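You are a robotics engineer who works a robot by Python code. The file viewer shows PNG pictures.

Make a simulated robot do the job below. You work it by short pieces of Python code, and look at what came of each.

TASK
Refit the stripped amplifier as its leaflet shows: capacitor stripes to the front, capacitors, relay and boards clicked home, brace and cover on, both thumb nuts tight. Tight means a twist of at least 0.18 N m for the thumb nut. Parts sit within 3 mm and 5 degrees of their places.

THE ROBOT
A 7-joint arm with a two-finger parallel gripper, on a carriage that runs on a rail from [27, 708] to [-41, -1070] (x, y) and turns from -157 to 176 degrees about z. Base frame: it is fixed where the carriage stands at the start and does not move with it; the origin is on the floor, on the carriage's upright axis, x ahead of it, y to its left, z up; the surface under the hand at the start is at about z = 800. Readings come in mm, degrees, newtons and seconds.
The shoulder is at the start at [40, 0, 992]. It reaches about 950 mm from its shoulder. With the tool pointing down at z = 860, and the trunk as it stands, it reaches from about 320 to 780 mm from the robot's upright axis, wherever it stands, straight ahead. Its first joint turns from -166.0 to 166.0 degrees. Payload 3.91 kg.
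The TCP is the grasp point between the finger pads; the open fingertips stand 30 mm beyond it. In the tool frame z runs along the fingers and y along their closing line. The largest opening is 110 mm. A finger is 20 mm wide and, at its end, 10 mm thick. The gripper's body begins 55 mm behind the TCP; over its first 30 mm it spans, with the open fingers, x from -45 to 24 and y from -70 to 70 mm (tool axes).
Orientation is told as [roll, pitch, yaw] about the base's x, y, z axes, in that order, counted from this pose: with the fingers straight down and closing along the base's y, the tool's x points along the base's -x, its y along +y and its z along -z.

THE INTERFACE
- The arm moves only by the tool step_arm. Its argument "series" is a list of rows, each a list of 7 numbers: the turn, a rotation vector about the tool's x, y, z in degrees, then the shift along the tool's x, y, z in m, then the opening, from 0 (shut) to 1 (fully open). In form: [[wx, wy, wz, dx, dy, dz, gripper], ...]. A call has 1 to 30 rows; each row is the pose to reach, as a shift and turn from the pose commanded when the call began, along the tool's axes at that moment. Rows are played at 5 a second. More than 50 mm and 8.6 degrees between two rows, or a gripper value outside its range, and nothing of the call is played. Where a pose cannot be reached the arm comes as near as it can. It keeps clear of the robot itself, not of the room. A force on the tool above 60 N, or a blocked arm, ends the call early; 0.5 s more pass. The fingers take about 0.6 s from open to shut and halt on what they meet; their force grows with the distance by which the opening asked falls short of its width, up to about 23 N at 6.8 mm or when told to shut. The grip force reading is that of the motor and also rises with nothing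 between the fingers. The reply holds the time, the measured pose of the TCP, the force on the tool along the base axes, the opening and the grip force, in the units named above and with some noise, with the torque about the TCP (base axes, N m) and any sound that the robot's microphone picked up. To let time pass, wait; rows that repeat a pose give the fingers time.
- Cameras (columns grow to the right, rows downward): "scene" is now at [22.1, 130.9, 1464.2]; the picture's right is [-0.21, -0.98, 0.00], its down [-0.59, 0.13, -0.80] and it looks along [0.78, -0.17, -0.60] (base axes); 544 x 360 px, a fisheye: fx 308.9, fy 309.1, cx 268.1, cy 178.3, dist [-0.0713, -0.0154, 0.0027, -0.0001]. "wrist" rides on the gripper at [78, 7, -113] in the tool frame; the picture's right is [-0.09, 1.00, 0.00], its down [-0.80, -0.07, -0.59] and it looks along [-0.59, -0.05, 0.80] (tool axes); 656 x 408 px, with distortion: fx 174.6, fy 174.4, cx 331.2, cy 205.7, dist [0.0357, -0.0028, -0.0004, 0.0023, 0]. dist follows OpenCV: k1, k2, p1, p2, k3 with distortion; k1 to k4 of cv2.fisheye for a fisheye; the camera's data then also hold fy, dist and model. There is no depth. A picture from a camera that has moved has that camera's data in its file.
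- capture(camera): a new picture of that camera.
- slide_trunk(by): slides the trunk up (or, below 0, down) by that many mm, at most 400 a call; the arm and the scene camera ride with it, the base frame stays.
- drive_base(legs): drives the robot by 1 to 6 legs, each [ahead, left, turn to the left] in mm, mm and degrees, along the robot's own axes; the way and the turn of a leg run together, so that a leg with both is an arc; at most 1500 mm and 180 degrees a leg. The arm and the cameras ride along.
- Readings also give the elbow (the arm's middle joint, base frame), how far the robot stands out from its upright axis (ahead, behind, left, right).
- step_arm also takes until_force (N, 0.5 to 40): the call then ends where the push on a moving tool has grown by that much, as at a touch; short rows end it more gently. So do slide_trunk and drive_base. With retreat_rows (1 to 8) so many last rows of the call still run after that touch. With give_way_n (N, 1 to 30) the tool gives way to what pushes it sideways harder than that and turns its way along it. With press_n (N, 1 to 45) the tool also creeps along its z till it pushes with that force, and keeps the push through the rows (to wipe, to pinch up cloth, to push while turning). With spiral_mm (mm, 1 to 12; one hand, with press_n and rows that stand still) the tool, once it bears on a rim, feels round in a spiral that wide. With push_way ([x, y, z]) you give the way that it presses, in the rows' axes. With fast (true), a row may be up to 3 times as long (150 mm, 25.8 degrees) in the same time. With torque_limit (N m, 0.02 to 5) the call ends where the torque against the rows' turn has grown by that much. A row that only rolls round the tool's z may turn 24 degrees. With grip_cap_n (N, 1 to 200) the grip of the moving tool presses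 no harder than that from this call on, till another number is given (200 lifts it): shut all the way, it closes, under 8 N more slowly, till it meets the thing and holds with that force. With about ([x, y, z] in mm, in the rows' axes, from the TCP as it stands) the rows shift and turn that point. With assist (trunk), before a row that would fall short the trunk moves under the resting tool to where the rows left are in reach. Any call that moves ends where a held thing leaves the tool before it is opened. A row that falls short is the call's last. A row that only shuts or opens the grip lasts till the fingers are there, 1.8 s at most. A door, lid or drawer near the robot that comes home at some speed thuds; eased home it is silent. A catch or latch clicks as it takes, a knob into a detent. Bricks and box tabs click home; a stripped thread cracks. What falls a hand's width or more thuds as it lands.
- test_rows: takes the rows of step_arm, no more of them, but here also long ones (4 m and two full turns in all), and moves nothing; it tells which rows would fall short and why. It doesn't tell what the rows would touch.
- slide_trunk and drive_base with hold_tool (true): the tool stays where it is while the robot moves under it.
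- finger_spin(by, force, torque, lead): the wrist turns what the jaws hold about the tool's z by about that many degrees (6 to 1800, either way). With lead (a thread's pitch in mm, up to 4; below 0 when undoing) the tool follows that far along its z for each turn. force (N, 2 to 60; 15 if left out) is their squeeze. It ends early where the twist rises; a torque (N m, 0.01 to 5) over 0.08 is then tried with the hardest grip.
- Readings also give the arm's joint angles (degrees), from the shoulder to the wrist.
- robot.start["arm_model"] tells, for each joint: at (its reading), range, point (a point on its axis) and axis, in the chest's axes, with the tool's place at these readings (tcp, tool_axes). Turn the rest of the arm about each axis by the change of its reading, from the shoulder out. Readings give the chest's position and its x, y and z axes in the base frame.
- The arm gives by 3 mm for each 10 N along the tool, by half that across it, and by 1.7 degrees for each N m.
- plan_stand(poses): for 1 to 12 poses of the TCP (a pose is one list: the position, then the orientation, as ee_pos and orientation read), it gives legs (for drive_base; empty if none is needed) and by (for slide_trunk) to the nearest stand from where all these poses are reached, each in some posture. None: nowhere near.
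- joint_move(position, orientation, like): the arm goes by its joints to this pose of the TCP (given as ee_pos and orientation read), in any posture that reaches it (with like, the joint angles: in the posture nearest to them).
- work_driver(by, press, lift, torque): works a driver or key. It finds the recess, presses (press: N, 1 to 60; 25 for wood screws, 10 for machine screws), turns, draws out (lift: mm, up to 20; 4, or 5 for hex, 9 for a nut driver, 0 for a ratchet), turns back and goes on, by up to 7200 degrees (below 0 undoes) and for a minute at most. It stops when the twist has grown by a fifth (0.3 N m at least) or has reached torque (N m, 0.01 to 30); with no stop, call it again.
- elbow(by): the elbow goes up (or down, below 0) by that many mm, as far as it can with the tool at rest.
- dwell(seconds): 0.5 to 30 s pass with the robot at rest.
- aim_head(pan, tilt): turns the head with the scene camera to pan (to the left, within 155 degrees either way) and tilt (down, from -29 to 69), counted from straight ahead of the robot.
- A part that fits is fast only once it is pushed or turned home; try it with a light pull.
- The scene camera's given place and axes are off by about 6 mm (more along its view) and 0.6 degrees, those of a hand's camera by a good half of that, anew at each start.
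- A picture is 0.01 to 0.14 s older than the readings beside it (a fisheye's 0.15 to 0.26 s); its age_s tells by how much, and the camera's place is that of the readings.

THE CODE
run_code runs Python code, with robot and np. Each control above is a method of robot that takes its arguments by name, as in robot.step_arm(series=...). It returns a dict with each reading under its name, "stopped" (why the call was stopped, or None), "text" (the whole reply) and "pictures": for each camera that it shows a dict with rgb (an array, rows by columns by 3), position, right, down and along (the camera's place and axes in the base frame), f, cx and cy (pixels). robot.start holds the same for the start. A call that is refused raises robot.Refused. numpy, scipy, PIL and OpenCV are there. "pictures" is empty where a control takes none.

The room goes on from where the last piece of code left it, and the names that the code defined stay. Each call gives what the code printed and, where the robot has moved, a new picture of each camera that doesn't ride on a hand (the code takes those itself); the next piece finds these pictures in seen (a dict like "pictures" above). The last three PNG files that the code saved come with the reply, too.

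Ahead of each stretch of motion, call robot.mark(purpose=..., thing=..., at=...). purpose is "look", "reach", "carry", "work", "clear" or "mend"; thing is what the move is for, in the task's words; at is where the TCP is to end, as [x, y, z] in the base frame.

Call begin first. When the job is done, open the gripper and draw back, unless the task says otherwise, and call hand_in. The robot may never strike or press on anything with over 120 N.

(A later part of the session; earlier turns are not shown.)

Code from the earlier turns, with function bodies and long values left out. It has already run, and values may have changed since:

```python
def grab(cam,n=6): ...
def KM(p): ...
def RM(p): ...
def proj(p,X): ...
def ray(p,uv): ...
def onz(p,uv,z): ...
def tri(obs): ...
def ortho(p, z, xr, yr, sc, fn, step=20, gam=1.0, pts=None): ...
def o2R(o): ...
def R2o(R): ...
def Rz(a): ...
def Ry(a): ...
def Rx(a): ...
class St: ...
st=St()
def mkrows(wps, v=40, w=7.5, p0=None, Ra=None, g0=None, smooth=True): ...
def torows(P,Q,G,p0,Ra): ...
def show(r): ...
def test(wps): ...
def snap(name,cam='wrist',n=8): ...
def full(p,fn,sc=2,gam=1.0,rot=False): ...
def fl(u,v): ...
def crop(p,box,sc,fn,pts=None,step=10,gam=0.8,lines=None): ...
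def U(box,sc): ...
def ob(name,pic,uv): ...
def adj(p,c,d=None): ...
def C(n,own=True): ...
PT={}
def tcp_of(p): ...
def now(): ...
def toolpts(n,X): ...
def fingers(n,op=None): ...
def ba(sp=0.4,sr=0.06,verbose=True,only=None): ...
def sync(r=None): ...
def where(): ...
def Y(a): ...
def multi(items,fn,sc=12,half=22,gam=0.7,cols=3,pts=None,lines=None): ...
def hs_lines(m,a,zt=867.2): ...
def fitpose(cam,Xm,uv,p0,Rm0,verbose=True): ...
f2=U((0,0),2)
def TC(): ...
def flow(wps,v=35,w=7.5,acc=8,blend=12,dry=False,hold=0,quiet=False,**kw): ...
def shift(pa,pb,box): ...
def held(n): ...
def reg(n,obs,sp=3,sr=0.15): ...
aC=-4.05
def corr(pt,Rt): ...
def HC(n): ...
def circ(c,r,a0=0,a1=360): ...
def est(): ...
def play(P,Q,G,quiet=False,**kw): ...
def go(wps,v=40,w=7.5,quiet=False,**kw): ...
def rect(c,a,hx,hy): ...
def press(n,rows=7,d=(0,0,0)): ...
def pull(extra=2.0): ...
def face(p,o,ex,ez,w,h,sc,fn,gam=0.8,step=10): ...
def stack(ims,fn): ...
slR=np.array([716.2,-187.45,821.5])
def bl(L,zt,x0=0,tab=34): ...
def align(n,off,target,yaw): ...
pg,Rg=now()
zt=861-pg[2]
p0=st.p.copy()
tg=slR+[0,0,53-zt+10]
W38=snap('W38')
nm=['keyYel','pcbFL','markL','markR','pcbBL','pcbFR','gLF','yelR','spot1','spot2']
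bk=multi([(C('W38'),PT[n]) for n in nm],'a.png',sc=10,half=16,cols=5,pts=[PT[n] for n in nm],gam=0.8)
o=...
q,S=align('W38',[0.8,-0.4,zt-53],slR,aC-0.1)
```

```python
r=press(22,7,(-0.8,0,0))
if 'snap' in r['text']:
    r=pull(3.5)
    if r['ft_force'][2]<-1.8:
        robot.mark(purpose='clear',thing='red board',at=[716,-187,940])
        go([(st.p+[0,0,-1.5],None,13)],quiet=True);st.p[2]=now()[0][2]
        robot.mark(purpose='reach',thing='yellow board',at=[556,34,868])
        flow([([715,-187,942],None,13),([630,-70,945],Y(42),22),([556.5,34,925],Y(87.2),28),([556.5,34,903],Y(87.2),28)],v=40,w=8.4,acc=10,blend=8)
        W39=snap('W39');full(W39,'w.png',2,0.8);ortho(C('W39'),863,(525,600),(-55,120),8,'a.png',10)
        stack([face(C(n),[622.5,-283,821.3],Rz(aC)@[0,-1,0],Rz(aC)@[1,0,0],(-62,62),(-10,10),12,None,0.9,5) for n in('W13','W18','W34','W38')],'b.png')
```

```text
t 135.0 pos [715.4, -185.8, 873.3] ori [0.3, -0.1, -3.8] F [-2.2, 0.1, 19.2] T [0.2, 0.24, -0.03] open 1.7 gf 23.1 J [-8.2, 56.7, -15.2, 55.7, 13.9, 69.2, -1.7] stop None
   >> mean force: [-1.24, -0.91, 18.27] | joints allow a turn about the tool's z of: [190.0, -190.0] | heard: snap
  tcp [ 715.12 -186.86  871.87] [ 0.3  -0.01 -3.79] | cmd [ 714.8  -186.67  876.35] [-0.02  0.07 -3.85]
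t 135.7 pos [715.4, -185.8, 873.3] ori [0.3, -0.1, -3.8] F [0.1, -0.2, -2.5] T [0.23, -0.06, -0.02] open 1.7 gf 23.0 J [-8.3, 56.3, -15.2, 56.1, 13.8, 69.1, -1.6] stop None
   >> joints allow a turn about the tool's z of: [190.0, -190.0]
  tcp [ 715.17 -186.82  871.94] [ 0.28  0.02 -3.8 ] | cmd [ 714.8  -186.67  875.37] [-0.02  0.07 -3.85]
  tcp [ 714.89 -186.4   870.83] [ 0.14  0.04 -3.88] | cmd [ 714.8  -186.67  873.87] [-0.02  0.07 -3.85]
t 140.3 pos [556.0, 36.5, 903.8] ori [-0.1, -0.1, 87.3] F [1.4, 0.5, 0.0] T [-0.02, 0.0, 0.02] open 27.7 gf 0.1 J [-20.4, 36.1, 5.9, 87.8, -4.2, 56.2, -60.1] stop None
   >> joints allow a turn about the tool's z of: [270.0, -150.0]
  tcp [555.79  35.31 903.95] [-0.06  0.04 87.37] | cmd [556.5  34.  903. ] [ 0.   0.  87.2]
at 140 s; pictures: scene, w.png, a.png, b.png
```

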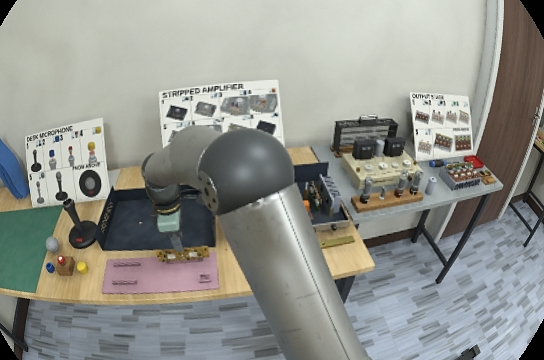

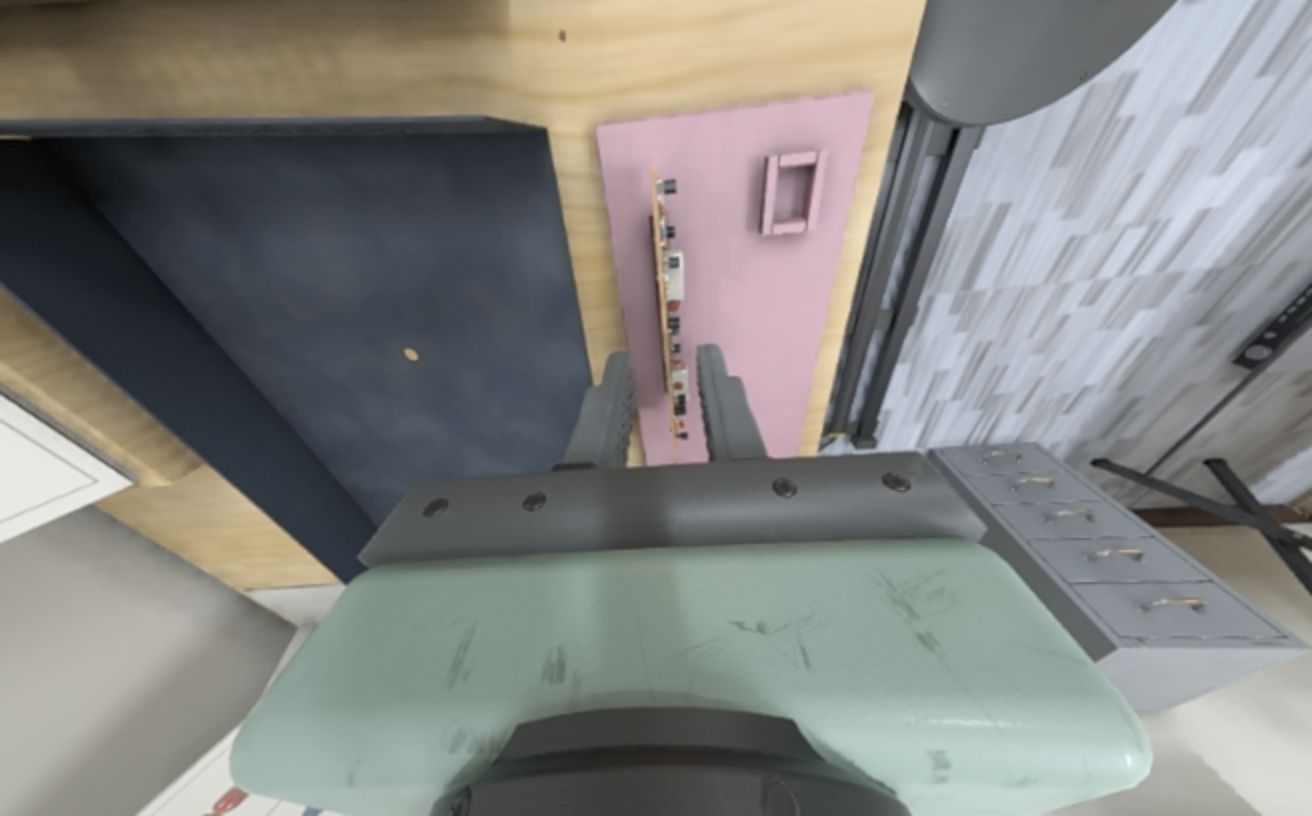

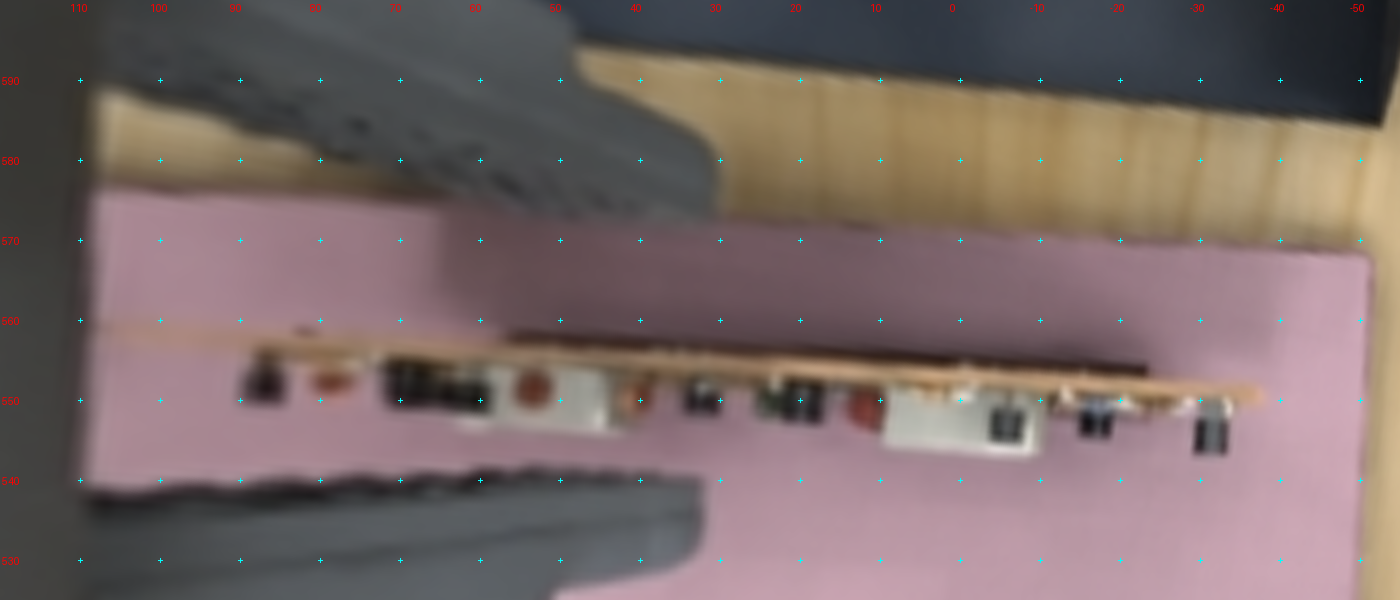

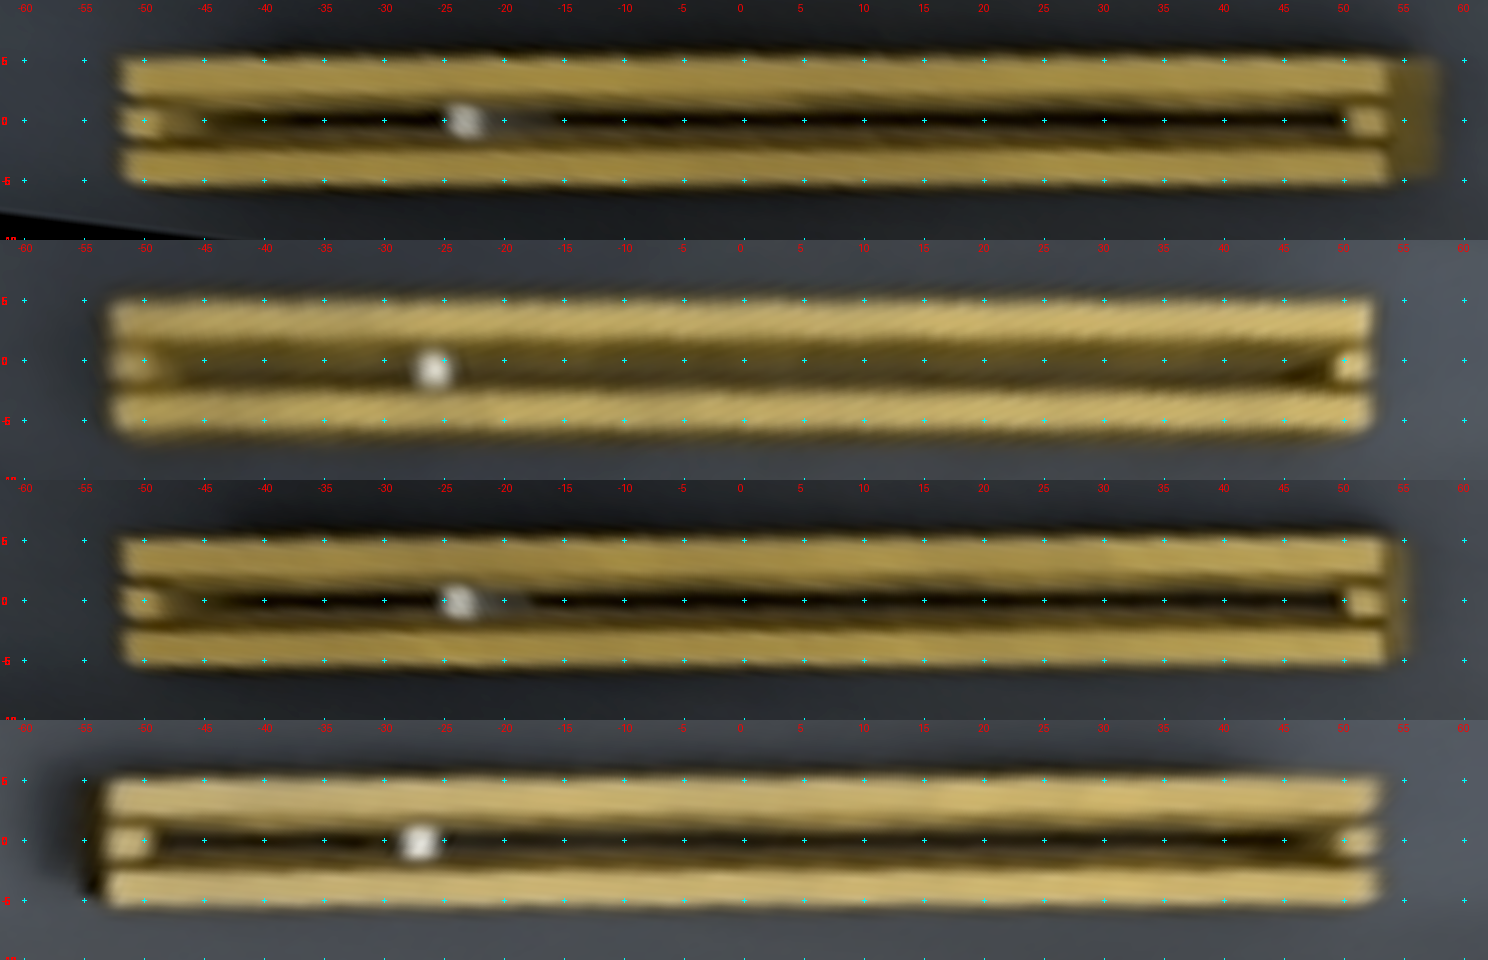

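```python
slY=np.array([622.45,-283.15,821.3])
q,S=corr([554.6,34.8,868],Y(86.8))
flow([(q,S,24)],v=20,acc=8)
go([(st.p,None,0)]);pg,Rg=now()
Wa=snap('W40');zt=861-pg[2]
robot.mark(purpose='carry',thing='yellow board',at=[622.5,-283,873])
p0=st.p.copy();tg=slY+[0,0,53-zt+10]
flow([(p0+[0,0,22],None,0,10),([556,25,930],Y(86.6)),([585,-230,935],Y(86)),([tg[0],tg[1],925],Y(90+aC)),(tg,Y(90+aC),None,20)],v=42,w=8,acc=8,blend=8)
W41=snap('W41');full(W41,'w.png',2,0.8)
nm=['pcbFR','markR','gRF','yelR','spot3']
bk=multi([(C('W41'),PT[n]) for n in nm],'a.png',sc=10,half=16,cols=5,pts=[PT[n] for n in nm],gam=0.8)
crop(HC('W41'),(280,70,390,235),8,'b.png',pts=bl(145,zt,0,49)[0])
```

```text
t 141.4 pos [556.9, 34.4, 867.5] ori [-0.3, -0.1, 86.8] F [0.6, 0.1, -0.1] T [-0.01, 0.02, -0.02] open 24.7 gf 0.1 J [-21.5, 38.8, 4.0, 89.4, -3.2, 51.7, -60.4] stop None
   >> joints allow a turn about the tool's z of: [270.0, -150.0]
  tcp [556.42  32.13 867.55] [-0.24 -0.09 86.74] | cmd [555.27  33.45 867.08] [ 0.06 -0.04 86.63]
t 142.0 pos [556.6, 34.5, 867.6] ori [-0.2, -0.1, 86.8] F [-0.3, 0.3, -0.7] T [0.01, 0.02, -0.03] open 2.2 gf 23.0 J [-21.5, 38.8, 4.0, 89.4, -3.2, 51.8, -60.5] stop None
   >> mean force: [-0.28, 0.01, 0.43] | joints allow a turn about the tool's z of: [270.0, -150.0]
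  tcp [556.12  32.15 867.74] [-0.17 -0.09 86.79] | cmd [555.27  33.45 867.08] [ 0.06 -0.04 86.63]
t 145.7 pos [624.2, -283.3, 893.1] ori [-0.1, 0.0, 86.0] F [-0.1, 0.6, -0.8] T [0.0, 0.02, 0.0] open 2.2 gf 22.4 J [8.1, 40.0, 0.5, 82.8, -0.5, 57.1, -93.7] stop None
   >> joints allow a turn about the tool's z of: [300.0, -110.0]
  tcp [ 623.37 -283.61  892.02] [-0.1   0.07 86.03] | cmd [ 622.45 -283.15  891.04] [ 0.    0.   85.95]
at 146 s; pictures: scene, w.png, a.png, b.png
```

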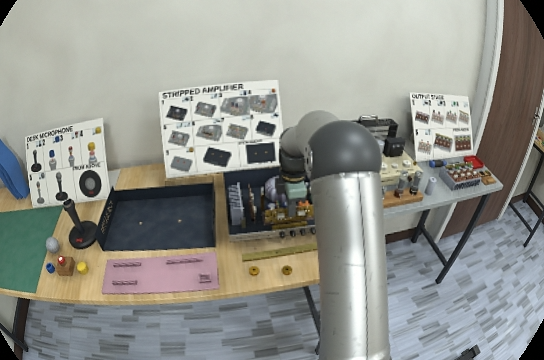

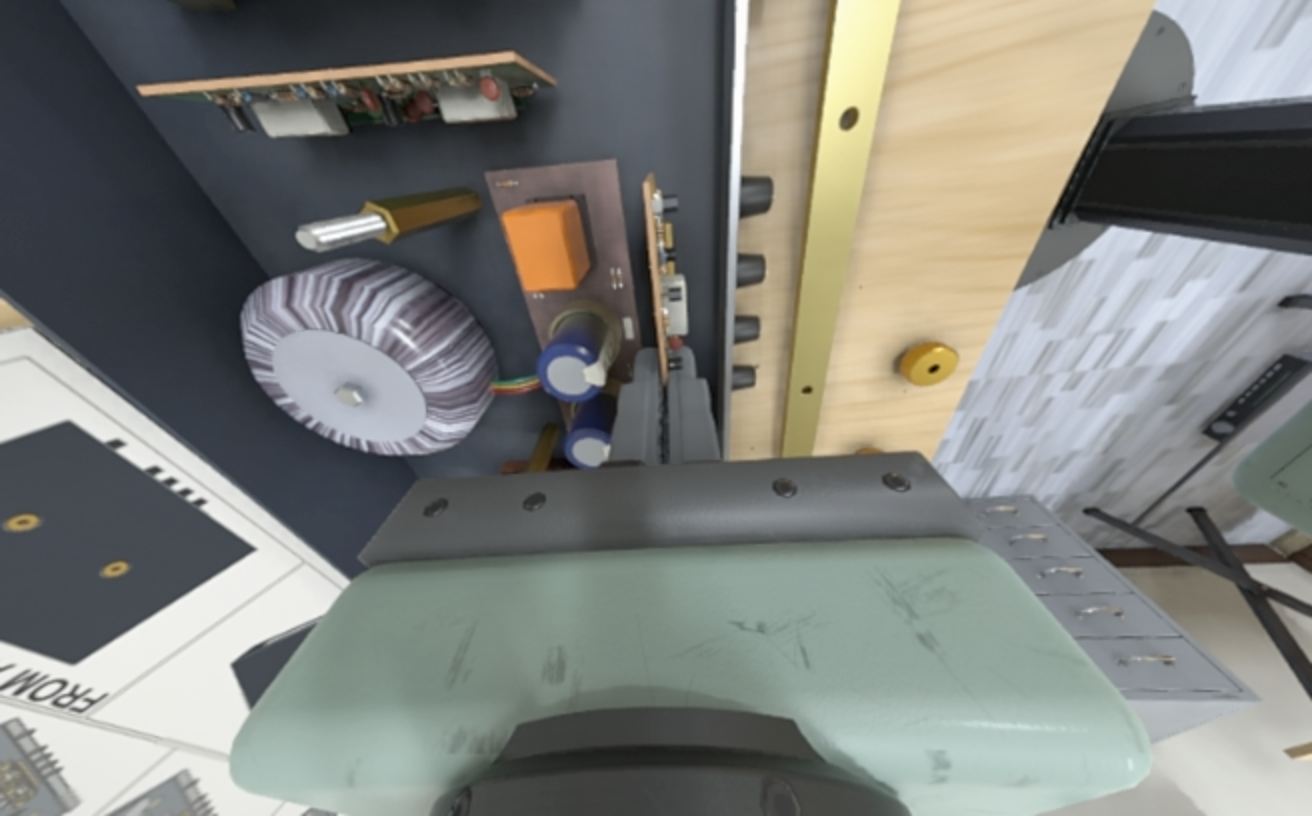

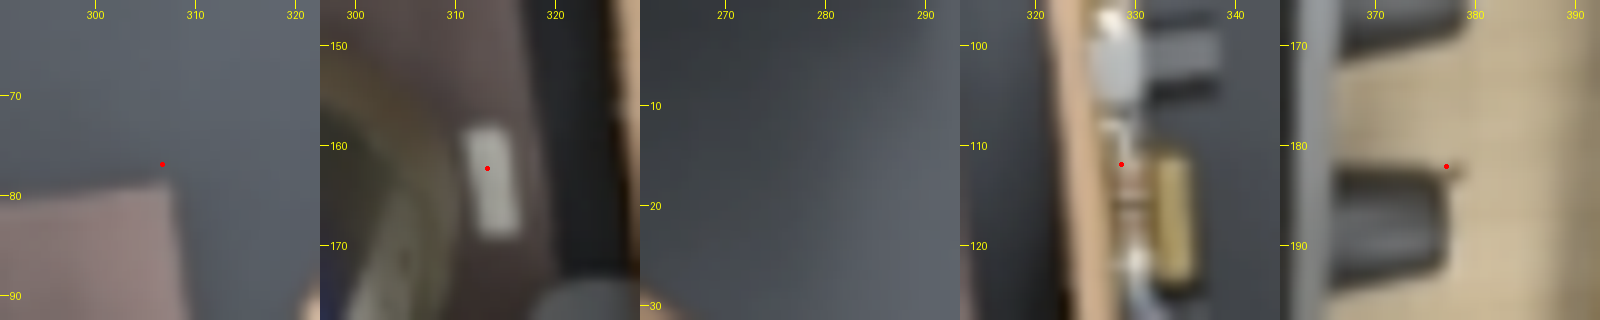

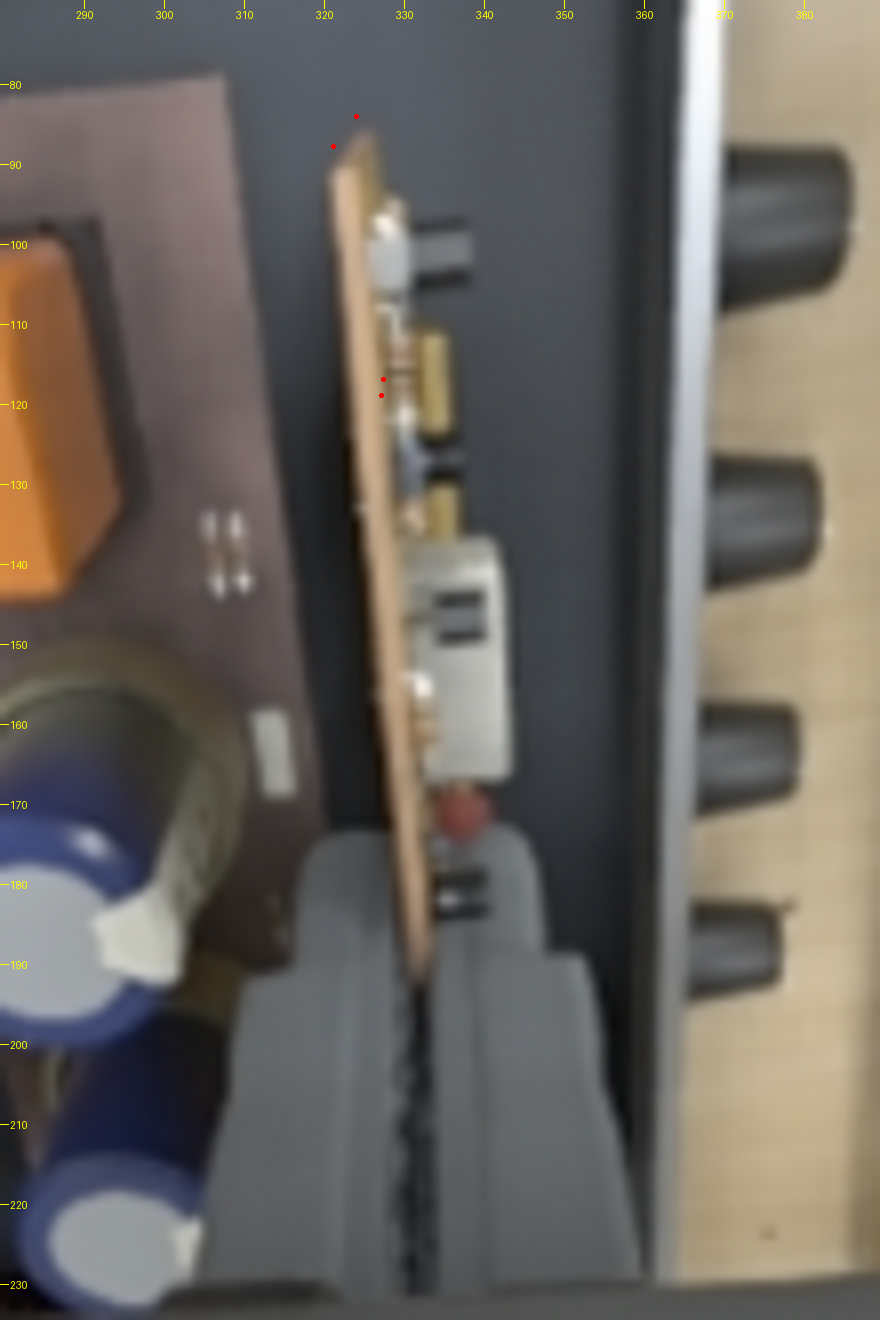

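```python
u41=U((280,70),8)
o=dict(pcbFR=bk(170,182),markR=bk(493,182),spot3=u41(788,905),spot2=u41(768,1233),pcbBR=f2(484,172),bolt=f2(346,398))
reg('W41',o,2,0.08)
for k,v in o.items(): ob(k,'W41',v)
q,S=align('W41',[1.3,0.4,zt-53],slY,90+aC+0.15)
robot.mark(purpose='work',thing='yellow board',at=[622.7,-284.5,873])
r=go([(q+[0,0,3],S,None,4),(q+[0,0,-5],None,None,2.5)],until_force=6)
```

```text
W41 reg [ 0.01  0.07 -0.03  0.72 -1.23 -1.49] res 0.3 0.75
tip [ 623.7  -283.56  830.79] err [ 1.25 -0.41  9.49] ori [-0.02  0.06 86.01]
t 147.4 pos [620.3, -281.5, 878.0] ori [0.0, 0.0, 86.0] F [-0.1, -0.4, 0.1] T [0.0, -0.02, 0.0] open 2.2 gf 23.1 J [8.0, 40.7, 0.6, 83.8, -0.5, 55.4, -93.5] stop None
   >> joints allow a turn about the tool's z of: [300.0, -110.0]
  tcp [ 621.42 -283.39  877.77] [-0.01  0.1  85.87] | cmd [ 621.23 -282.8   876.56] [ 0.02 -0.06 86.04]
at 147 s; pictures: scene
```

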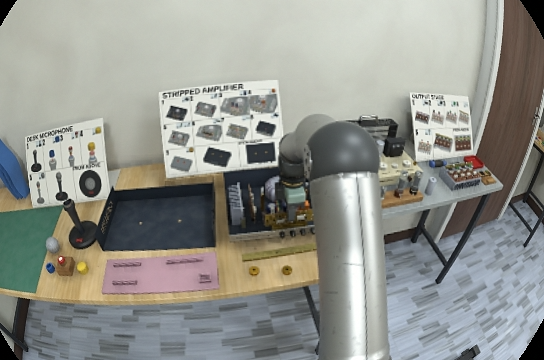

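```python
r=press(22,7,(0,0,0))
if 'snap' in r['text']: r=pull(3.5)
W42=snap('W42')
hL=onz(C('W0'),(324.2,167.9),803);hR=onz(C('W0'),(265.7,170.6),803);pR=PT['postL']+Rz(aC)@[0,-136,0]
bk=multi([(C(n),hL) for n in('W0','W41','W23')]+[(C(n),hR) for n in('W0','W41')]+[(C(n),pR) for n in('W13','W18','W34','W41','W38','W29','W1')]+[(C(n),PT['postL']) for n in('W34','W38','W9')],'a.png',sc=12,half=13,cols=5,pts=[hL,hR,pR,PT['postL']],gam=0.9)
```

```text
t 148.9 pos [622.6, -283.4, 871.2] ori [-0.4, -0.1, 85.9] F [-1.3, -3.4, 20.6] T [0.1, 0.1, 0.0] open 2.2 gf 22.8 J [8.2, 41.5, 0.7, 83.8, -0.5, 54.5, -93.6] stop None
   >> mean force: [0.6, -2.31, 14.18] | joints allow a turn about the tool's z of: [300.0, -110.0] | heard: snap
  tcp [ 621.88 -284.21  872.23] [-0.26  0.15 85.97] | cmd [ 621.23 -282.8   876.56] [ 0.02 -0.06 86.04]
t 149.6 pos [622.6, -283.4, 871.2] ori [-0.2, 0.0, 85.9] F [3.7, -2.5, -7.4] T [0.08, -0.05, 0.01] open 2.2 gf 22.9 J [8.2, 41.2, 0.7, 83.9, -0.6, 54.8, -93.5] stop None
   >> joints allow a turn about the tool's z of: [300.0, -110.0]
  tcp [ 622.38 -283.68  871.33] [-0.03  0.05 86.01] | cmd [ 621.23 -282.8   875.73] [ 0.02 -0.06 86.04]
at 150 s; pictures: scene, a.png
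```

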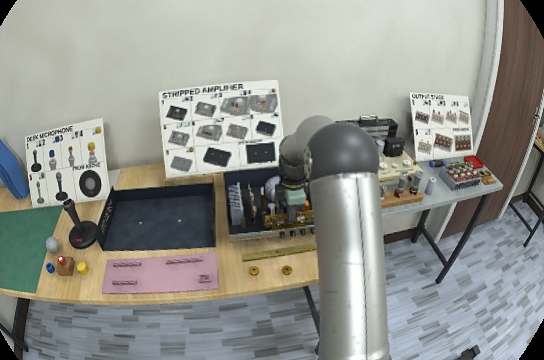

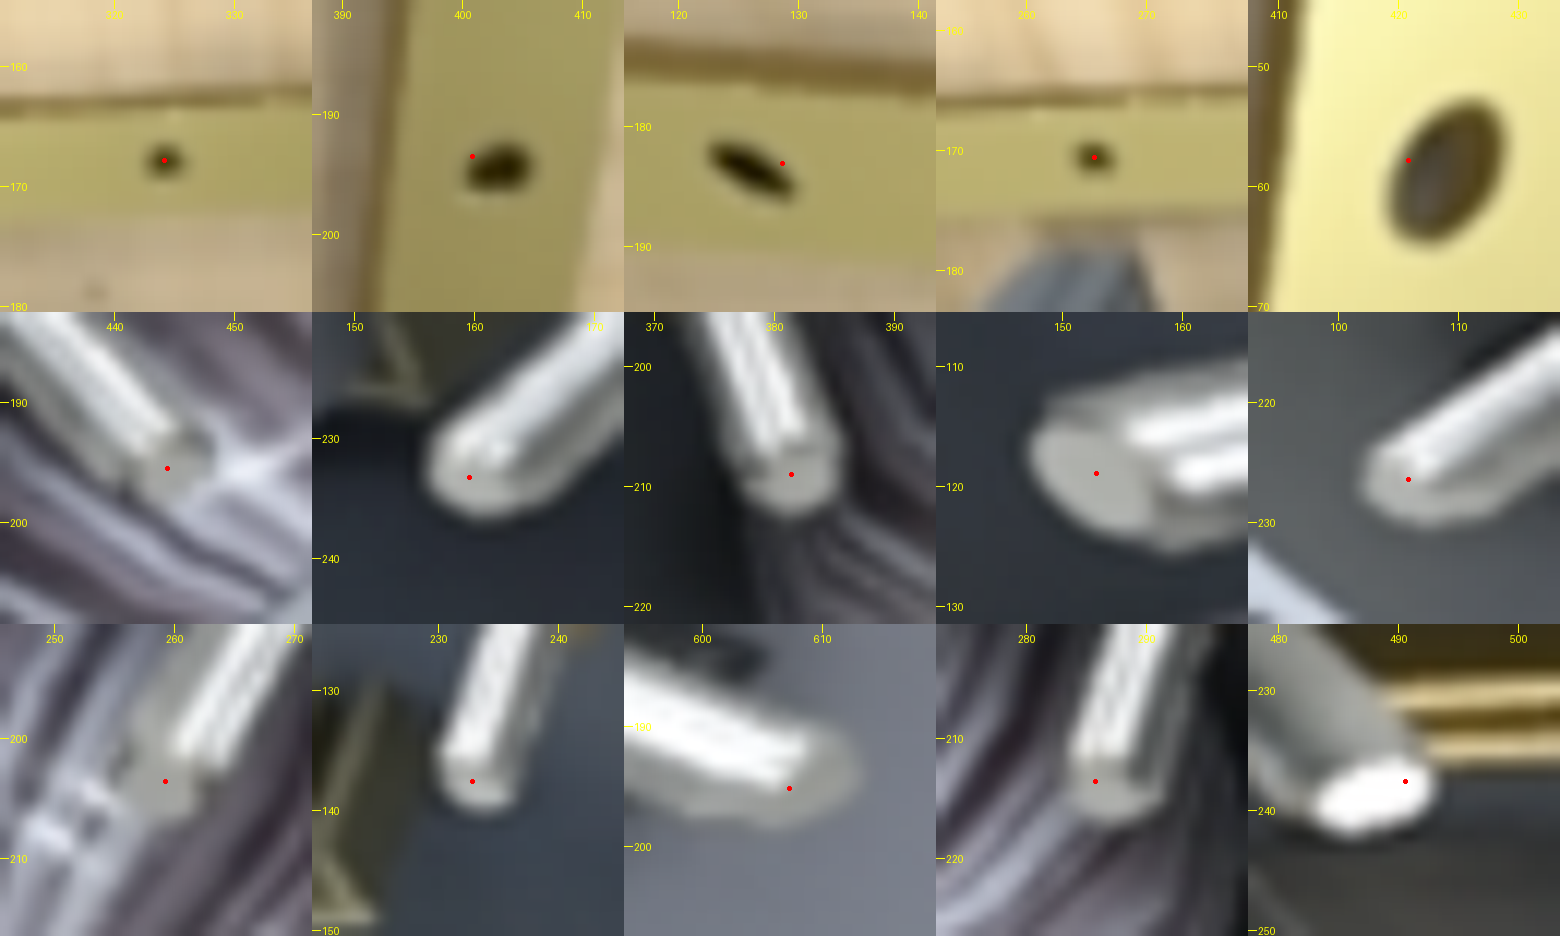

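```python
for k,n,q in [('hL','W0',(165,161)),('hL','W41',(499,168)),('hL','W23',(751,171)),('hR','W0',(1094,158)),('hR','W41',(1446,171)),
 ('postR','W13',(174,470)),('postR','W18',(472,487)),('postR','W34',(793,488)),('postR','W41',(1090,478)),('postR','W38',(1400,494)),('postR','W29',(157,792)),('postR','W1',(477,793)),('postL','W34',(815,785)),('postL','W38',(1110,799))]: ob(k,n,bk(*q))
ob('covHoleR','W38',f2(1104,270));ob('covHoleR','W39',f2(411,354));ob('spot1','W39',f2(563,36))
ob('covHoleL','W36',f2(962,319.5));ob('spot4','W36',f2(659,72));ob('covNL_bot','W36',f2(803,70));ob('covNL_top','W36',f2(888,19))
ob('covHoleL','W31',f2(255.5,307));ob('covNL_bot','W31',f2(509,447));ob('brBR','W31',f2(520,202))
ba(sp=0.9,sr=0.08,only=('h','post','cov','g','spot'),verbose=1)
for k in('hL','hR','postL','postR','covHoleL','covHoleR','covNL_bot','covNL_top'): print(k,PT[k])
for a_,b_ in(('hL','hR'),('postL','postR'),('covHoleL','covHoleR')):
    d=PT[a_]-PT[b_];print((PT[a_]+PT[b_])/2,np.linalg.norm(d),np.degrees(np.arctan2(d[1],d[0]))-90)
stack([ortho(C('W0'),807,(505,575),(-470,-105),4,'/tmp/t.bmp',10),ortho(C('W41'),807,(505,575),(-470,-105),4,'/tmp/t.bmp',10),ortho(C('W27'),807,(505,575),(-470,-105),4,'/tmp/t.bmp',10)],'a.png')
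```

```text
calW [-0.02 -0.11 -0.17 -0.39 -1.09  1.83] +- [0.06 0.05 0.05 0.23 0.31 0.52] calS [-0.  0.  0.  0.  0.  0.]
finger err [0.75 0.42] [-0.05  0.24]
W0 [-0.01 -0.06  0.02 -0.58 -0.08  0.34] rms 0.26 worst byTL 1.13
W1 [-0.03  0.01 -0.04 -1.53  0.21  0.14] rms 0.21 worst bolt 0.5
W10 [ 0.11 -0.01  0.04  0.44  0.42 -0.  ] rms 0.21 worst byTL 0.77
W13 [ 0.01 -0.01 -0.03  0.59  0.51  1.8 ] rms 0.15 worst postR 0.32
W14 [ 0.01  0.   -0.02  0.03  0.5  -0.65] rms 0.19 worst bolt 0.3
W15 [-0.01 -0.02  0.02  0.66  0.38  0.37] rms 0.23 worst relFL 0.44
W16 [-0.   -0.01 -0.    0.47 -0.19  0.15] rms 0.03 worst relBL 0.04
W17 [-0.01  0.   -0.   -0.13 -0.64  0.12] rms 0.01 worst relFL 0.02
W18 [ 0.05 -0.01  0.05 -0.11  0.2   0.81] rms 0.21 worst pcbFR 0.45
W23 [ 0.02  0.   -0.07 -0.6   0.64  2.25] rms 0.22 worst relBL 0.42
W24 [-0.05  0.01  0.02  0.92 -0.91 -0.2 ] rms 0.11 worst brTL 0.24
W25 [ 0.    0.01  0.01 -0.43 -0.1   0.66] rms 0.14 worst yelR 0.18
W26 [ 0.02  0.02  0.03 -1.16  0.46 -0.4 ] rms 0.16 worst pcbBR 0.2
W27 [ 0.01  0.05  0.03  0.54  0.23 -1.37] rms 0.27 worst byBR 0.38
W29 [-0.02 -0.01 -0.02  0.31 -1.16 -0.2 ] rms 0.13 worst keyGreen 0.2
W3 [ 0.07 -0.01  0.03 -0.06  0.19 -0.86] rms 0.22 worst byTR 0.8
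W31 [-0.08 -0.01  0.04  1.04 -0.56 -0.56] rms 0.53 worst covNL_bot 1.08
W34 [-0.01  0.01 -0.13  0.62 -0.01 -0.52] rms 0.23 worst postR 0.51
W36 [ 0.02  0.04 -0.04 -0.4  -0.04 -1.61] rms 0.28 worst covNL_bot 0.57
W38 [-0.01 -0.   -0.03 -0.04  0.24 -0.73] rms 0.22 worst postL 0.77
W39 [-0.04 -0.03  0.06  0.74 -1.21  1.  ] rms 0.27 worst covHoleR 0.29
W4 [-0.07  0.01  0.04 -0.16  0.95  1.13] rms 0.24 worst hsB_f4 0.56
W41 [-0.01  0.07 -0.04  0.48 -0.83 -1.05] rms 0.27 worst bolt 0.8
W5 [ 0.01  0.01  0.07 -0.54  0.75  0.11] rms 0.31 worst spot2 0.62
W6 [-0.01 -0.05 -0.07 -0.55  0.24  0.14] rms 0.24 worst hsB_f4 0.49
W8 [ 0.08 -0.04  0.01 -0.82 -0.57 -0.15] rms 0.29 worst pcbFR 0.59
hL [ 539.2  -222.81  806.61]
hR [ 534.66 -358.79  806.63]
postL [ 713.13 -221.16  903.72]
postR [ 703.77 -357.03  903.74]
covHoleL [745.47 179.8  799.76]
covHoleR [731.54  44.11 800.16]
covNL_bot [638.29 306.43 800.37]
covNL_top [637.65 306.81 872.49]
[ 536.93 -290.8   806.62] 136.05157911136283 -1.9112486175404797
[ 708.45 -289.09  903.73] 136.19535677918498 -3.9411482457560822
[738.51 111.96 799.96] 136.40435404773365 -5.858528619482456
at 150 s; pictures: a.png
```

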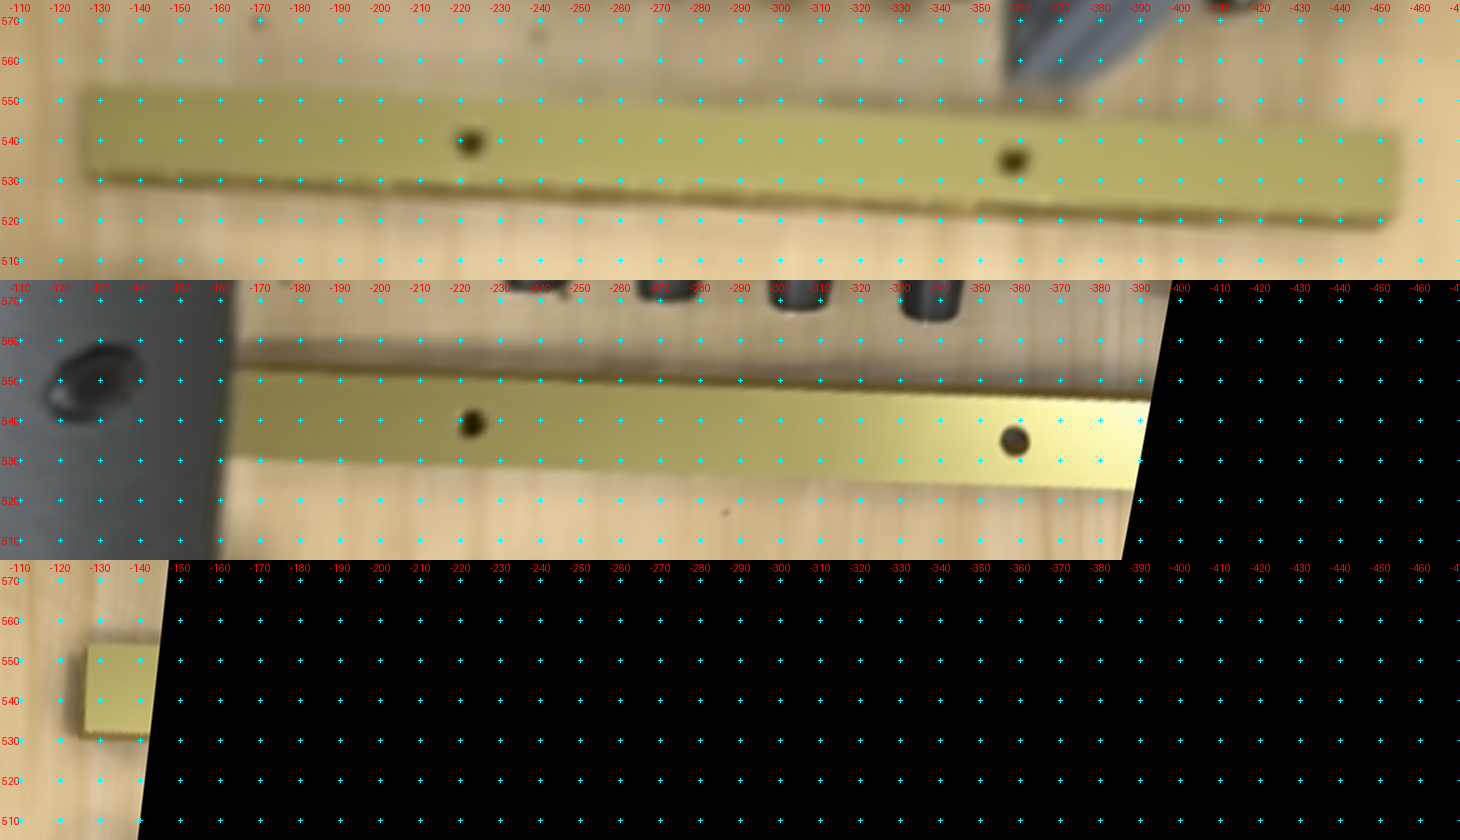

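```python
robot.mark(purpose='clear',thing='yellow board',at=[622,-283,912])
go([(st.p+[0.5,-0.5,-3],None,16)],quiet=True);st.p[2]=now()[0][2]
robot.mark(purpose='reach',thing='brace',at=[536.9,-290.8,830])
flow([([622,-283.5,915],None,18),([536.5,-290.8,912],Y(88.1),30),([536.5,-290.8,858],Y(88.1),30)],v=32,acc=10,blend=8)
W43=snap('W43');full(W43,'w.png',2,0.8);ortho(C('W43'),806.6,(505,590),(-400,-200),7,'a.png',10,pts=[PT['hL'],PT['hR']])
```

```text
tcp [ 622.23 -283.45  871.34] [-0.01  0.04 86.01] | cmd [ 621.73 -283.3   872.73] [ 0.02 -0.06 86.04]
t 152.6 pos [536.1, -292.6, 856.8] ori [0.1, 0.0, 88.1] F [-0.4, 0.2, 0.2] T [0.03, -0.02, 0.02] open 30.3 gf 0.1 J [11.6, 32.3, 1.9, 103.6, -1.4, 44.3, -97.2] stop None
   >> joints allow a turn about the tool's z of: [320.0, -120.0]
  tcp [ 535.37 -294.21  857.75] [ 0.21  0.02 88.04] | cmd [ 536.5 -290.8  858. ] [ 0.   0.  88.1]
at 153 s; pictures: scene, w.png, a.png
```

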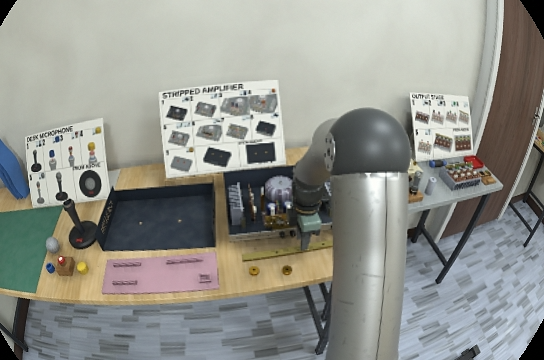

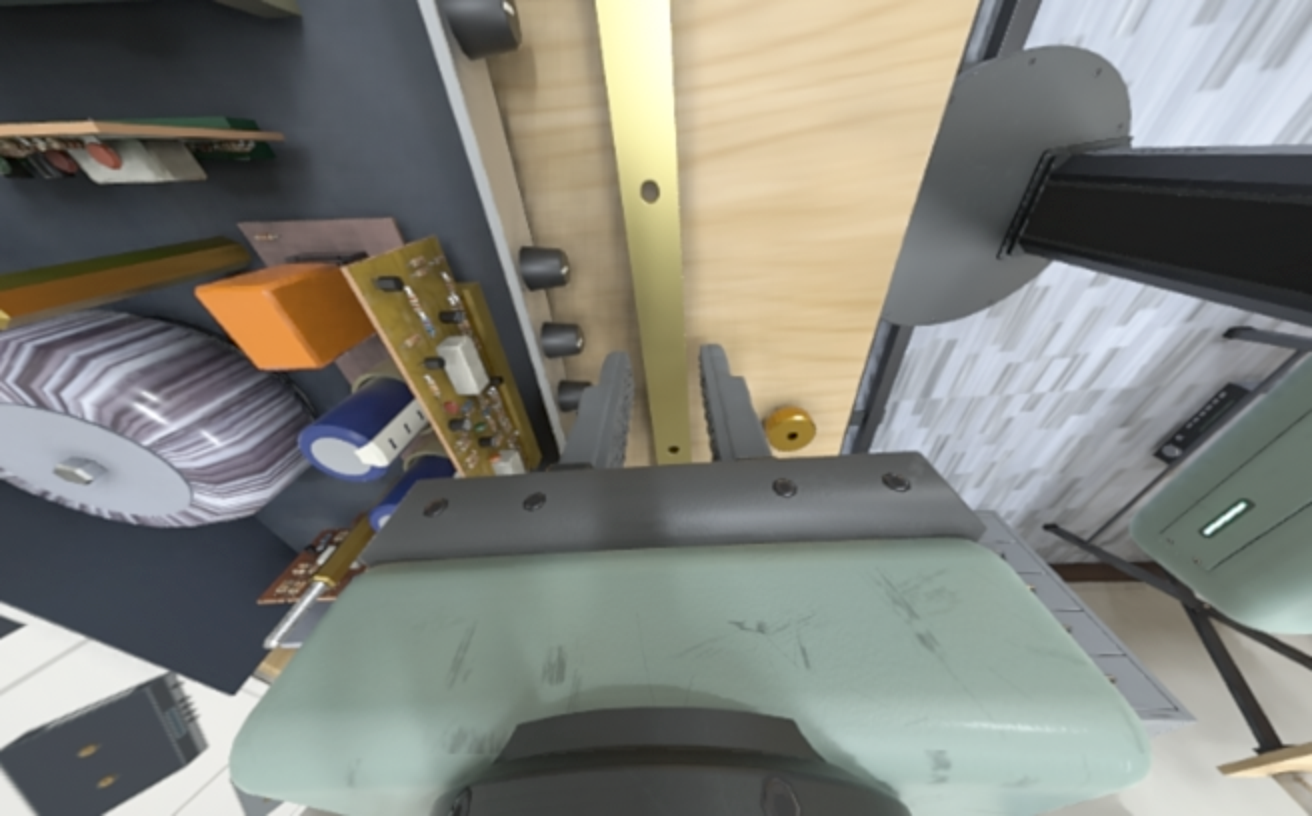

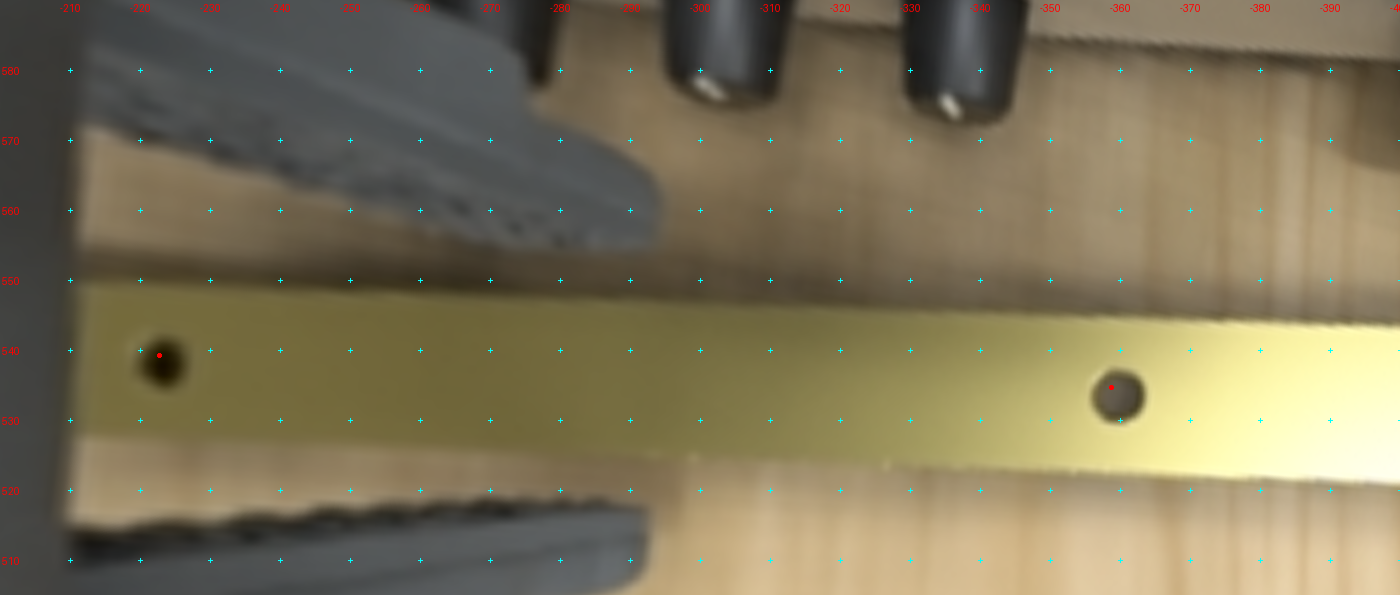

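```python
q=st.p+[0.3,2.7,-27.0]
flow([(q,Rx(-0.2)@st.R,30)],v=12,acc=5)
go([(st.p,None,0)]);pg,Rg=now()
Wa=snap('W44')
robot.mark(purpose='carry',thing='brace',at=[708.5,-289.1,908])
flow([(st.p+[0,0,14],None,0)],v=6,acc=2.5,hold=1)
Wb=snap('W45');print(shift(Wa,Wb,(314,84,336,108)))
zt=806.6-pg[2];stack([face(HC(n),[0,0,zt],[1,0,0],[0,1,0],(-130,60),(-18,18),8,None,1.2,5) for n in('W44','W45')],'a.png')
```

```text
t 153.7 pos [537.7, -285.9, 830.4] ori [0.1, 0.0, 88.1] F [0.4, 0.8, 0.1] T [-0.02, 0.03, -0.02] open 30.3 gf 0.0 J [11.1, 34.8, 2.0, 104.2, -1.6, 41.1, -96.5] stop None
   >> joints allow a turn about the tool's z of: [320.0, -120.0]
  tcp [ 538.11 -289.22  831.77] [ 0.11  0.01 87.92] | cmd [ 536.8 -288.1  831. ] [-0.01  0.2  88.1 ]
t 154.3 pos [537.8, -286.0, 830.3] ori [0.1, 0.0, 88.1] F [0.1, -0.1, -0.2] T [0.09, 0.0, 0.01] open 21.4 gf 22.9 J [11.1, 34.8, 2.0, 104.2, -1.6, 41.1, -96.5] stop None
   >> mean force: [-0.26, -0.13, -0.37] | joints allow a turn about the tool's z of: [320.0, -120.0]
  tcp [ 538.19 -289.32  831.67] [ 0.12  0.01 87.92] | cmd [ 536.8 -288.1  831. ] [-0.01  0.2  88.1 ]
t 155.5 pos [538.0, -285.5, 844.8] ori [0.1, 0.0, 88.1] F [0.3, 0.3, -1.4] T [0.0, -0.02, 0.03] open 21.4 gf 23.3 J [11.1, 33.5, 2.1, 103.8, -1.6, 42.8, -96.4] stop None
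   >> joints allow a turn about the tool's z of: [320.0, -120.0]
  tcp [ 537.42 -287.3   845.08] [ 0.11 -0.14 88.  ] | cmd [ 536.8 -288.1  845. ] [-0.01  0.2  88.1 ]
(np.float64(0.0), np.float64(0.1), np.float32(1.0))
at 155 s; pictures: scene, a.png
```

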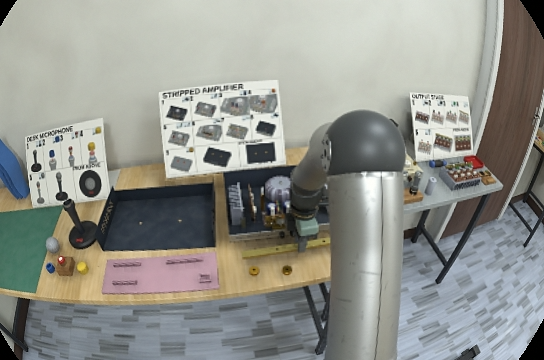

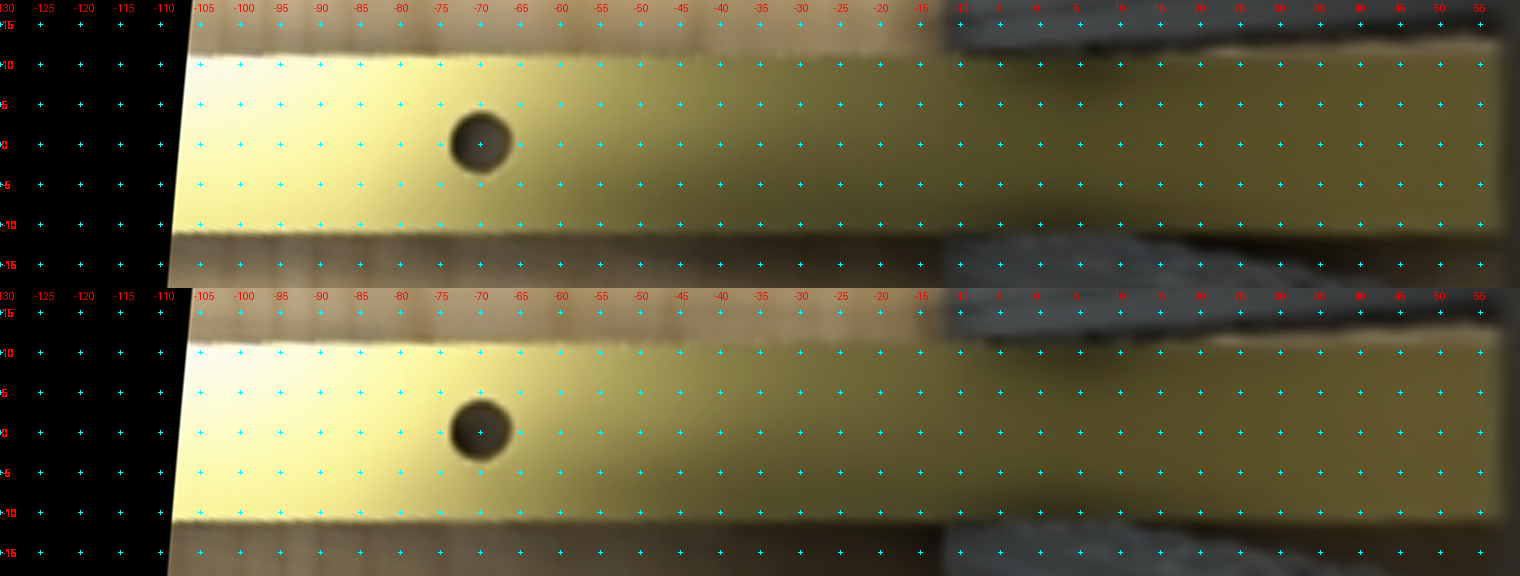

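```python
pm=(PT['postL']+PT['postR'])/2;yb=90-3.97
offB=np.array([-1.9,0.15,zt-8]);tg=pm-Rz(yb)@offB+[0,0,6]
flow([([540,-288,935],None,0,25),([600,-288,955],Y(87)),([tg[0],tg[1],955],Y(yb)),(tg,Y(yb),None,10)],v=32,acc=5,blend=10)
W46=snap('W46');print(shift(Wb,W46,(314,84,336,108)));full(W46,'w.png',2,0.8)
nm=['pcbFR','pcbBR','gRF','bolt','markR','spot2']
bk=multi([(C('W46'),PT[n]) for n in nm+['postR']],'a.png',sc=12,half=16,cols=4,pts=[PT[n] for n in nm+['postR']],gam=0.8)
```

```text
t 158.9 pos [707.5, -285.8, 942.8] ori [0.0, -0.1, 86.2] F [-0.6, 0.1, -0.9] T [0.02, 0.01, 0.0] open 21.4 gf 22.5 J [7.6, 52.0, 1.3, 51.8, -1.0, 76.3, -93.0] stop None
   >> joints allow a turn about the tool's z of: [280.0, -90.0]
  tcp [ 708.21 -287.12  943.26] [ 0.09 -0.05 86.19] | cmd [ 708.73 -287.21  942.8 ] [ 0.    0.   86.03]
(np.float64(0.11), np.float64(-0.02), np.float32(0.97))
at 159 s; pictures: scene, w.png, a.png
```

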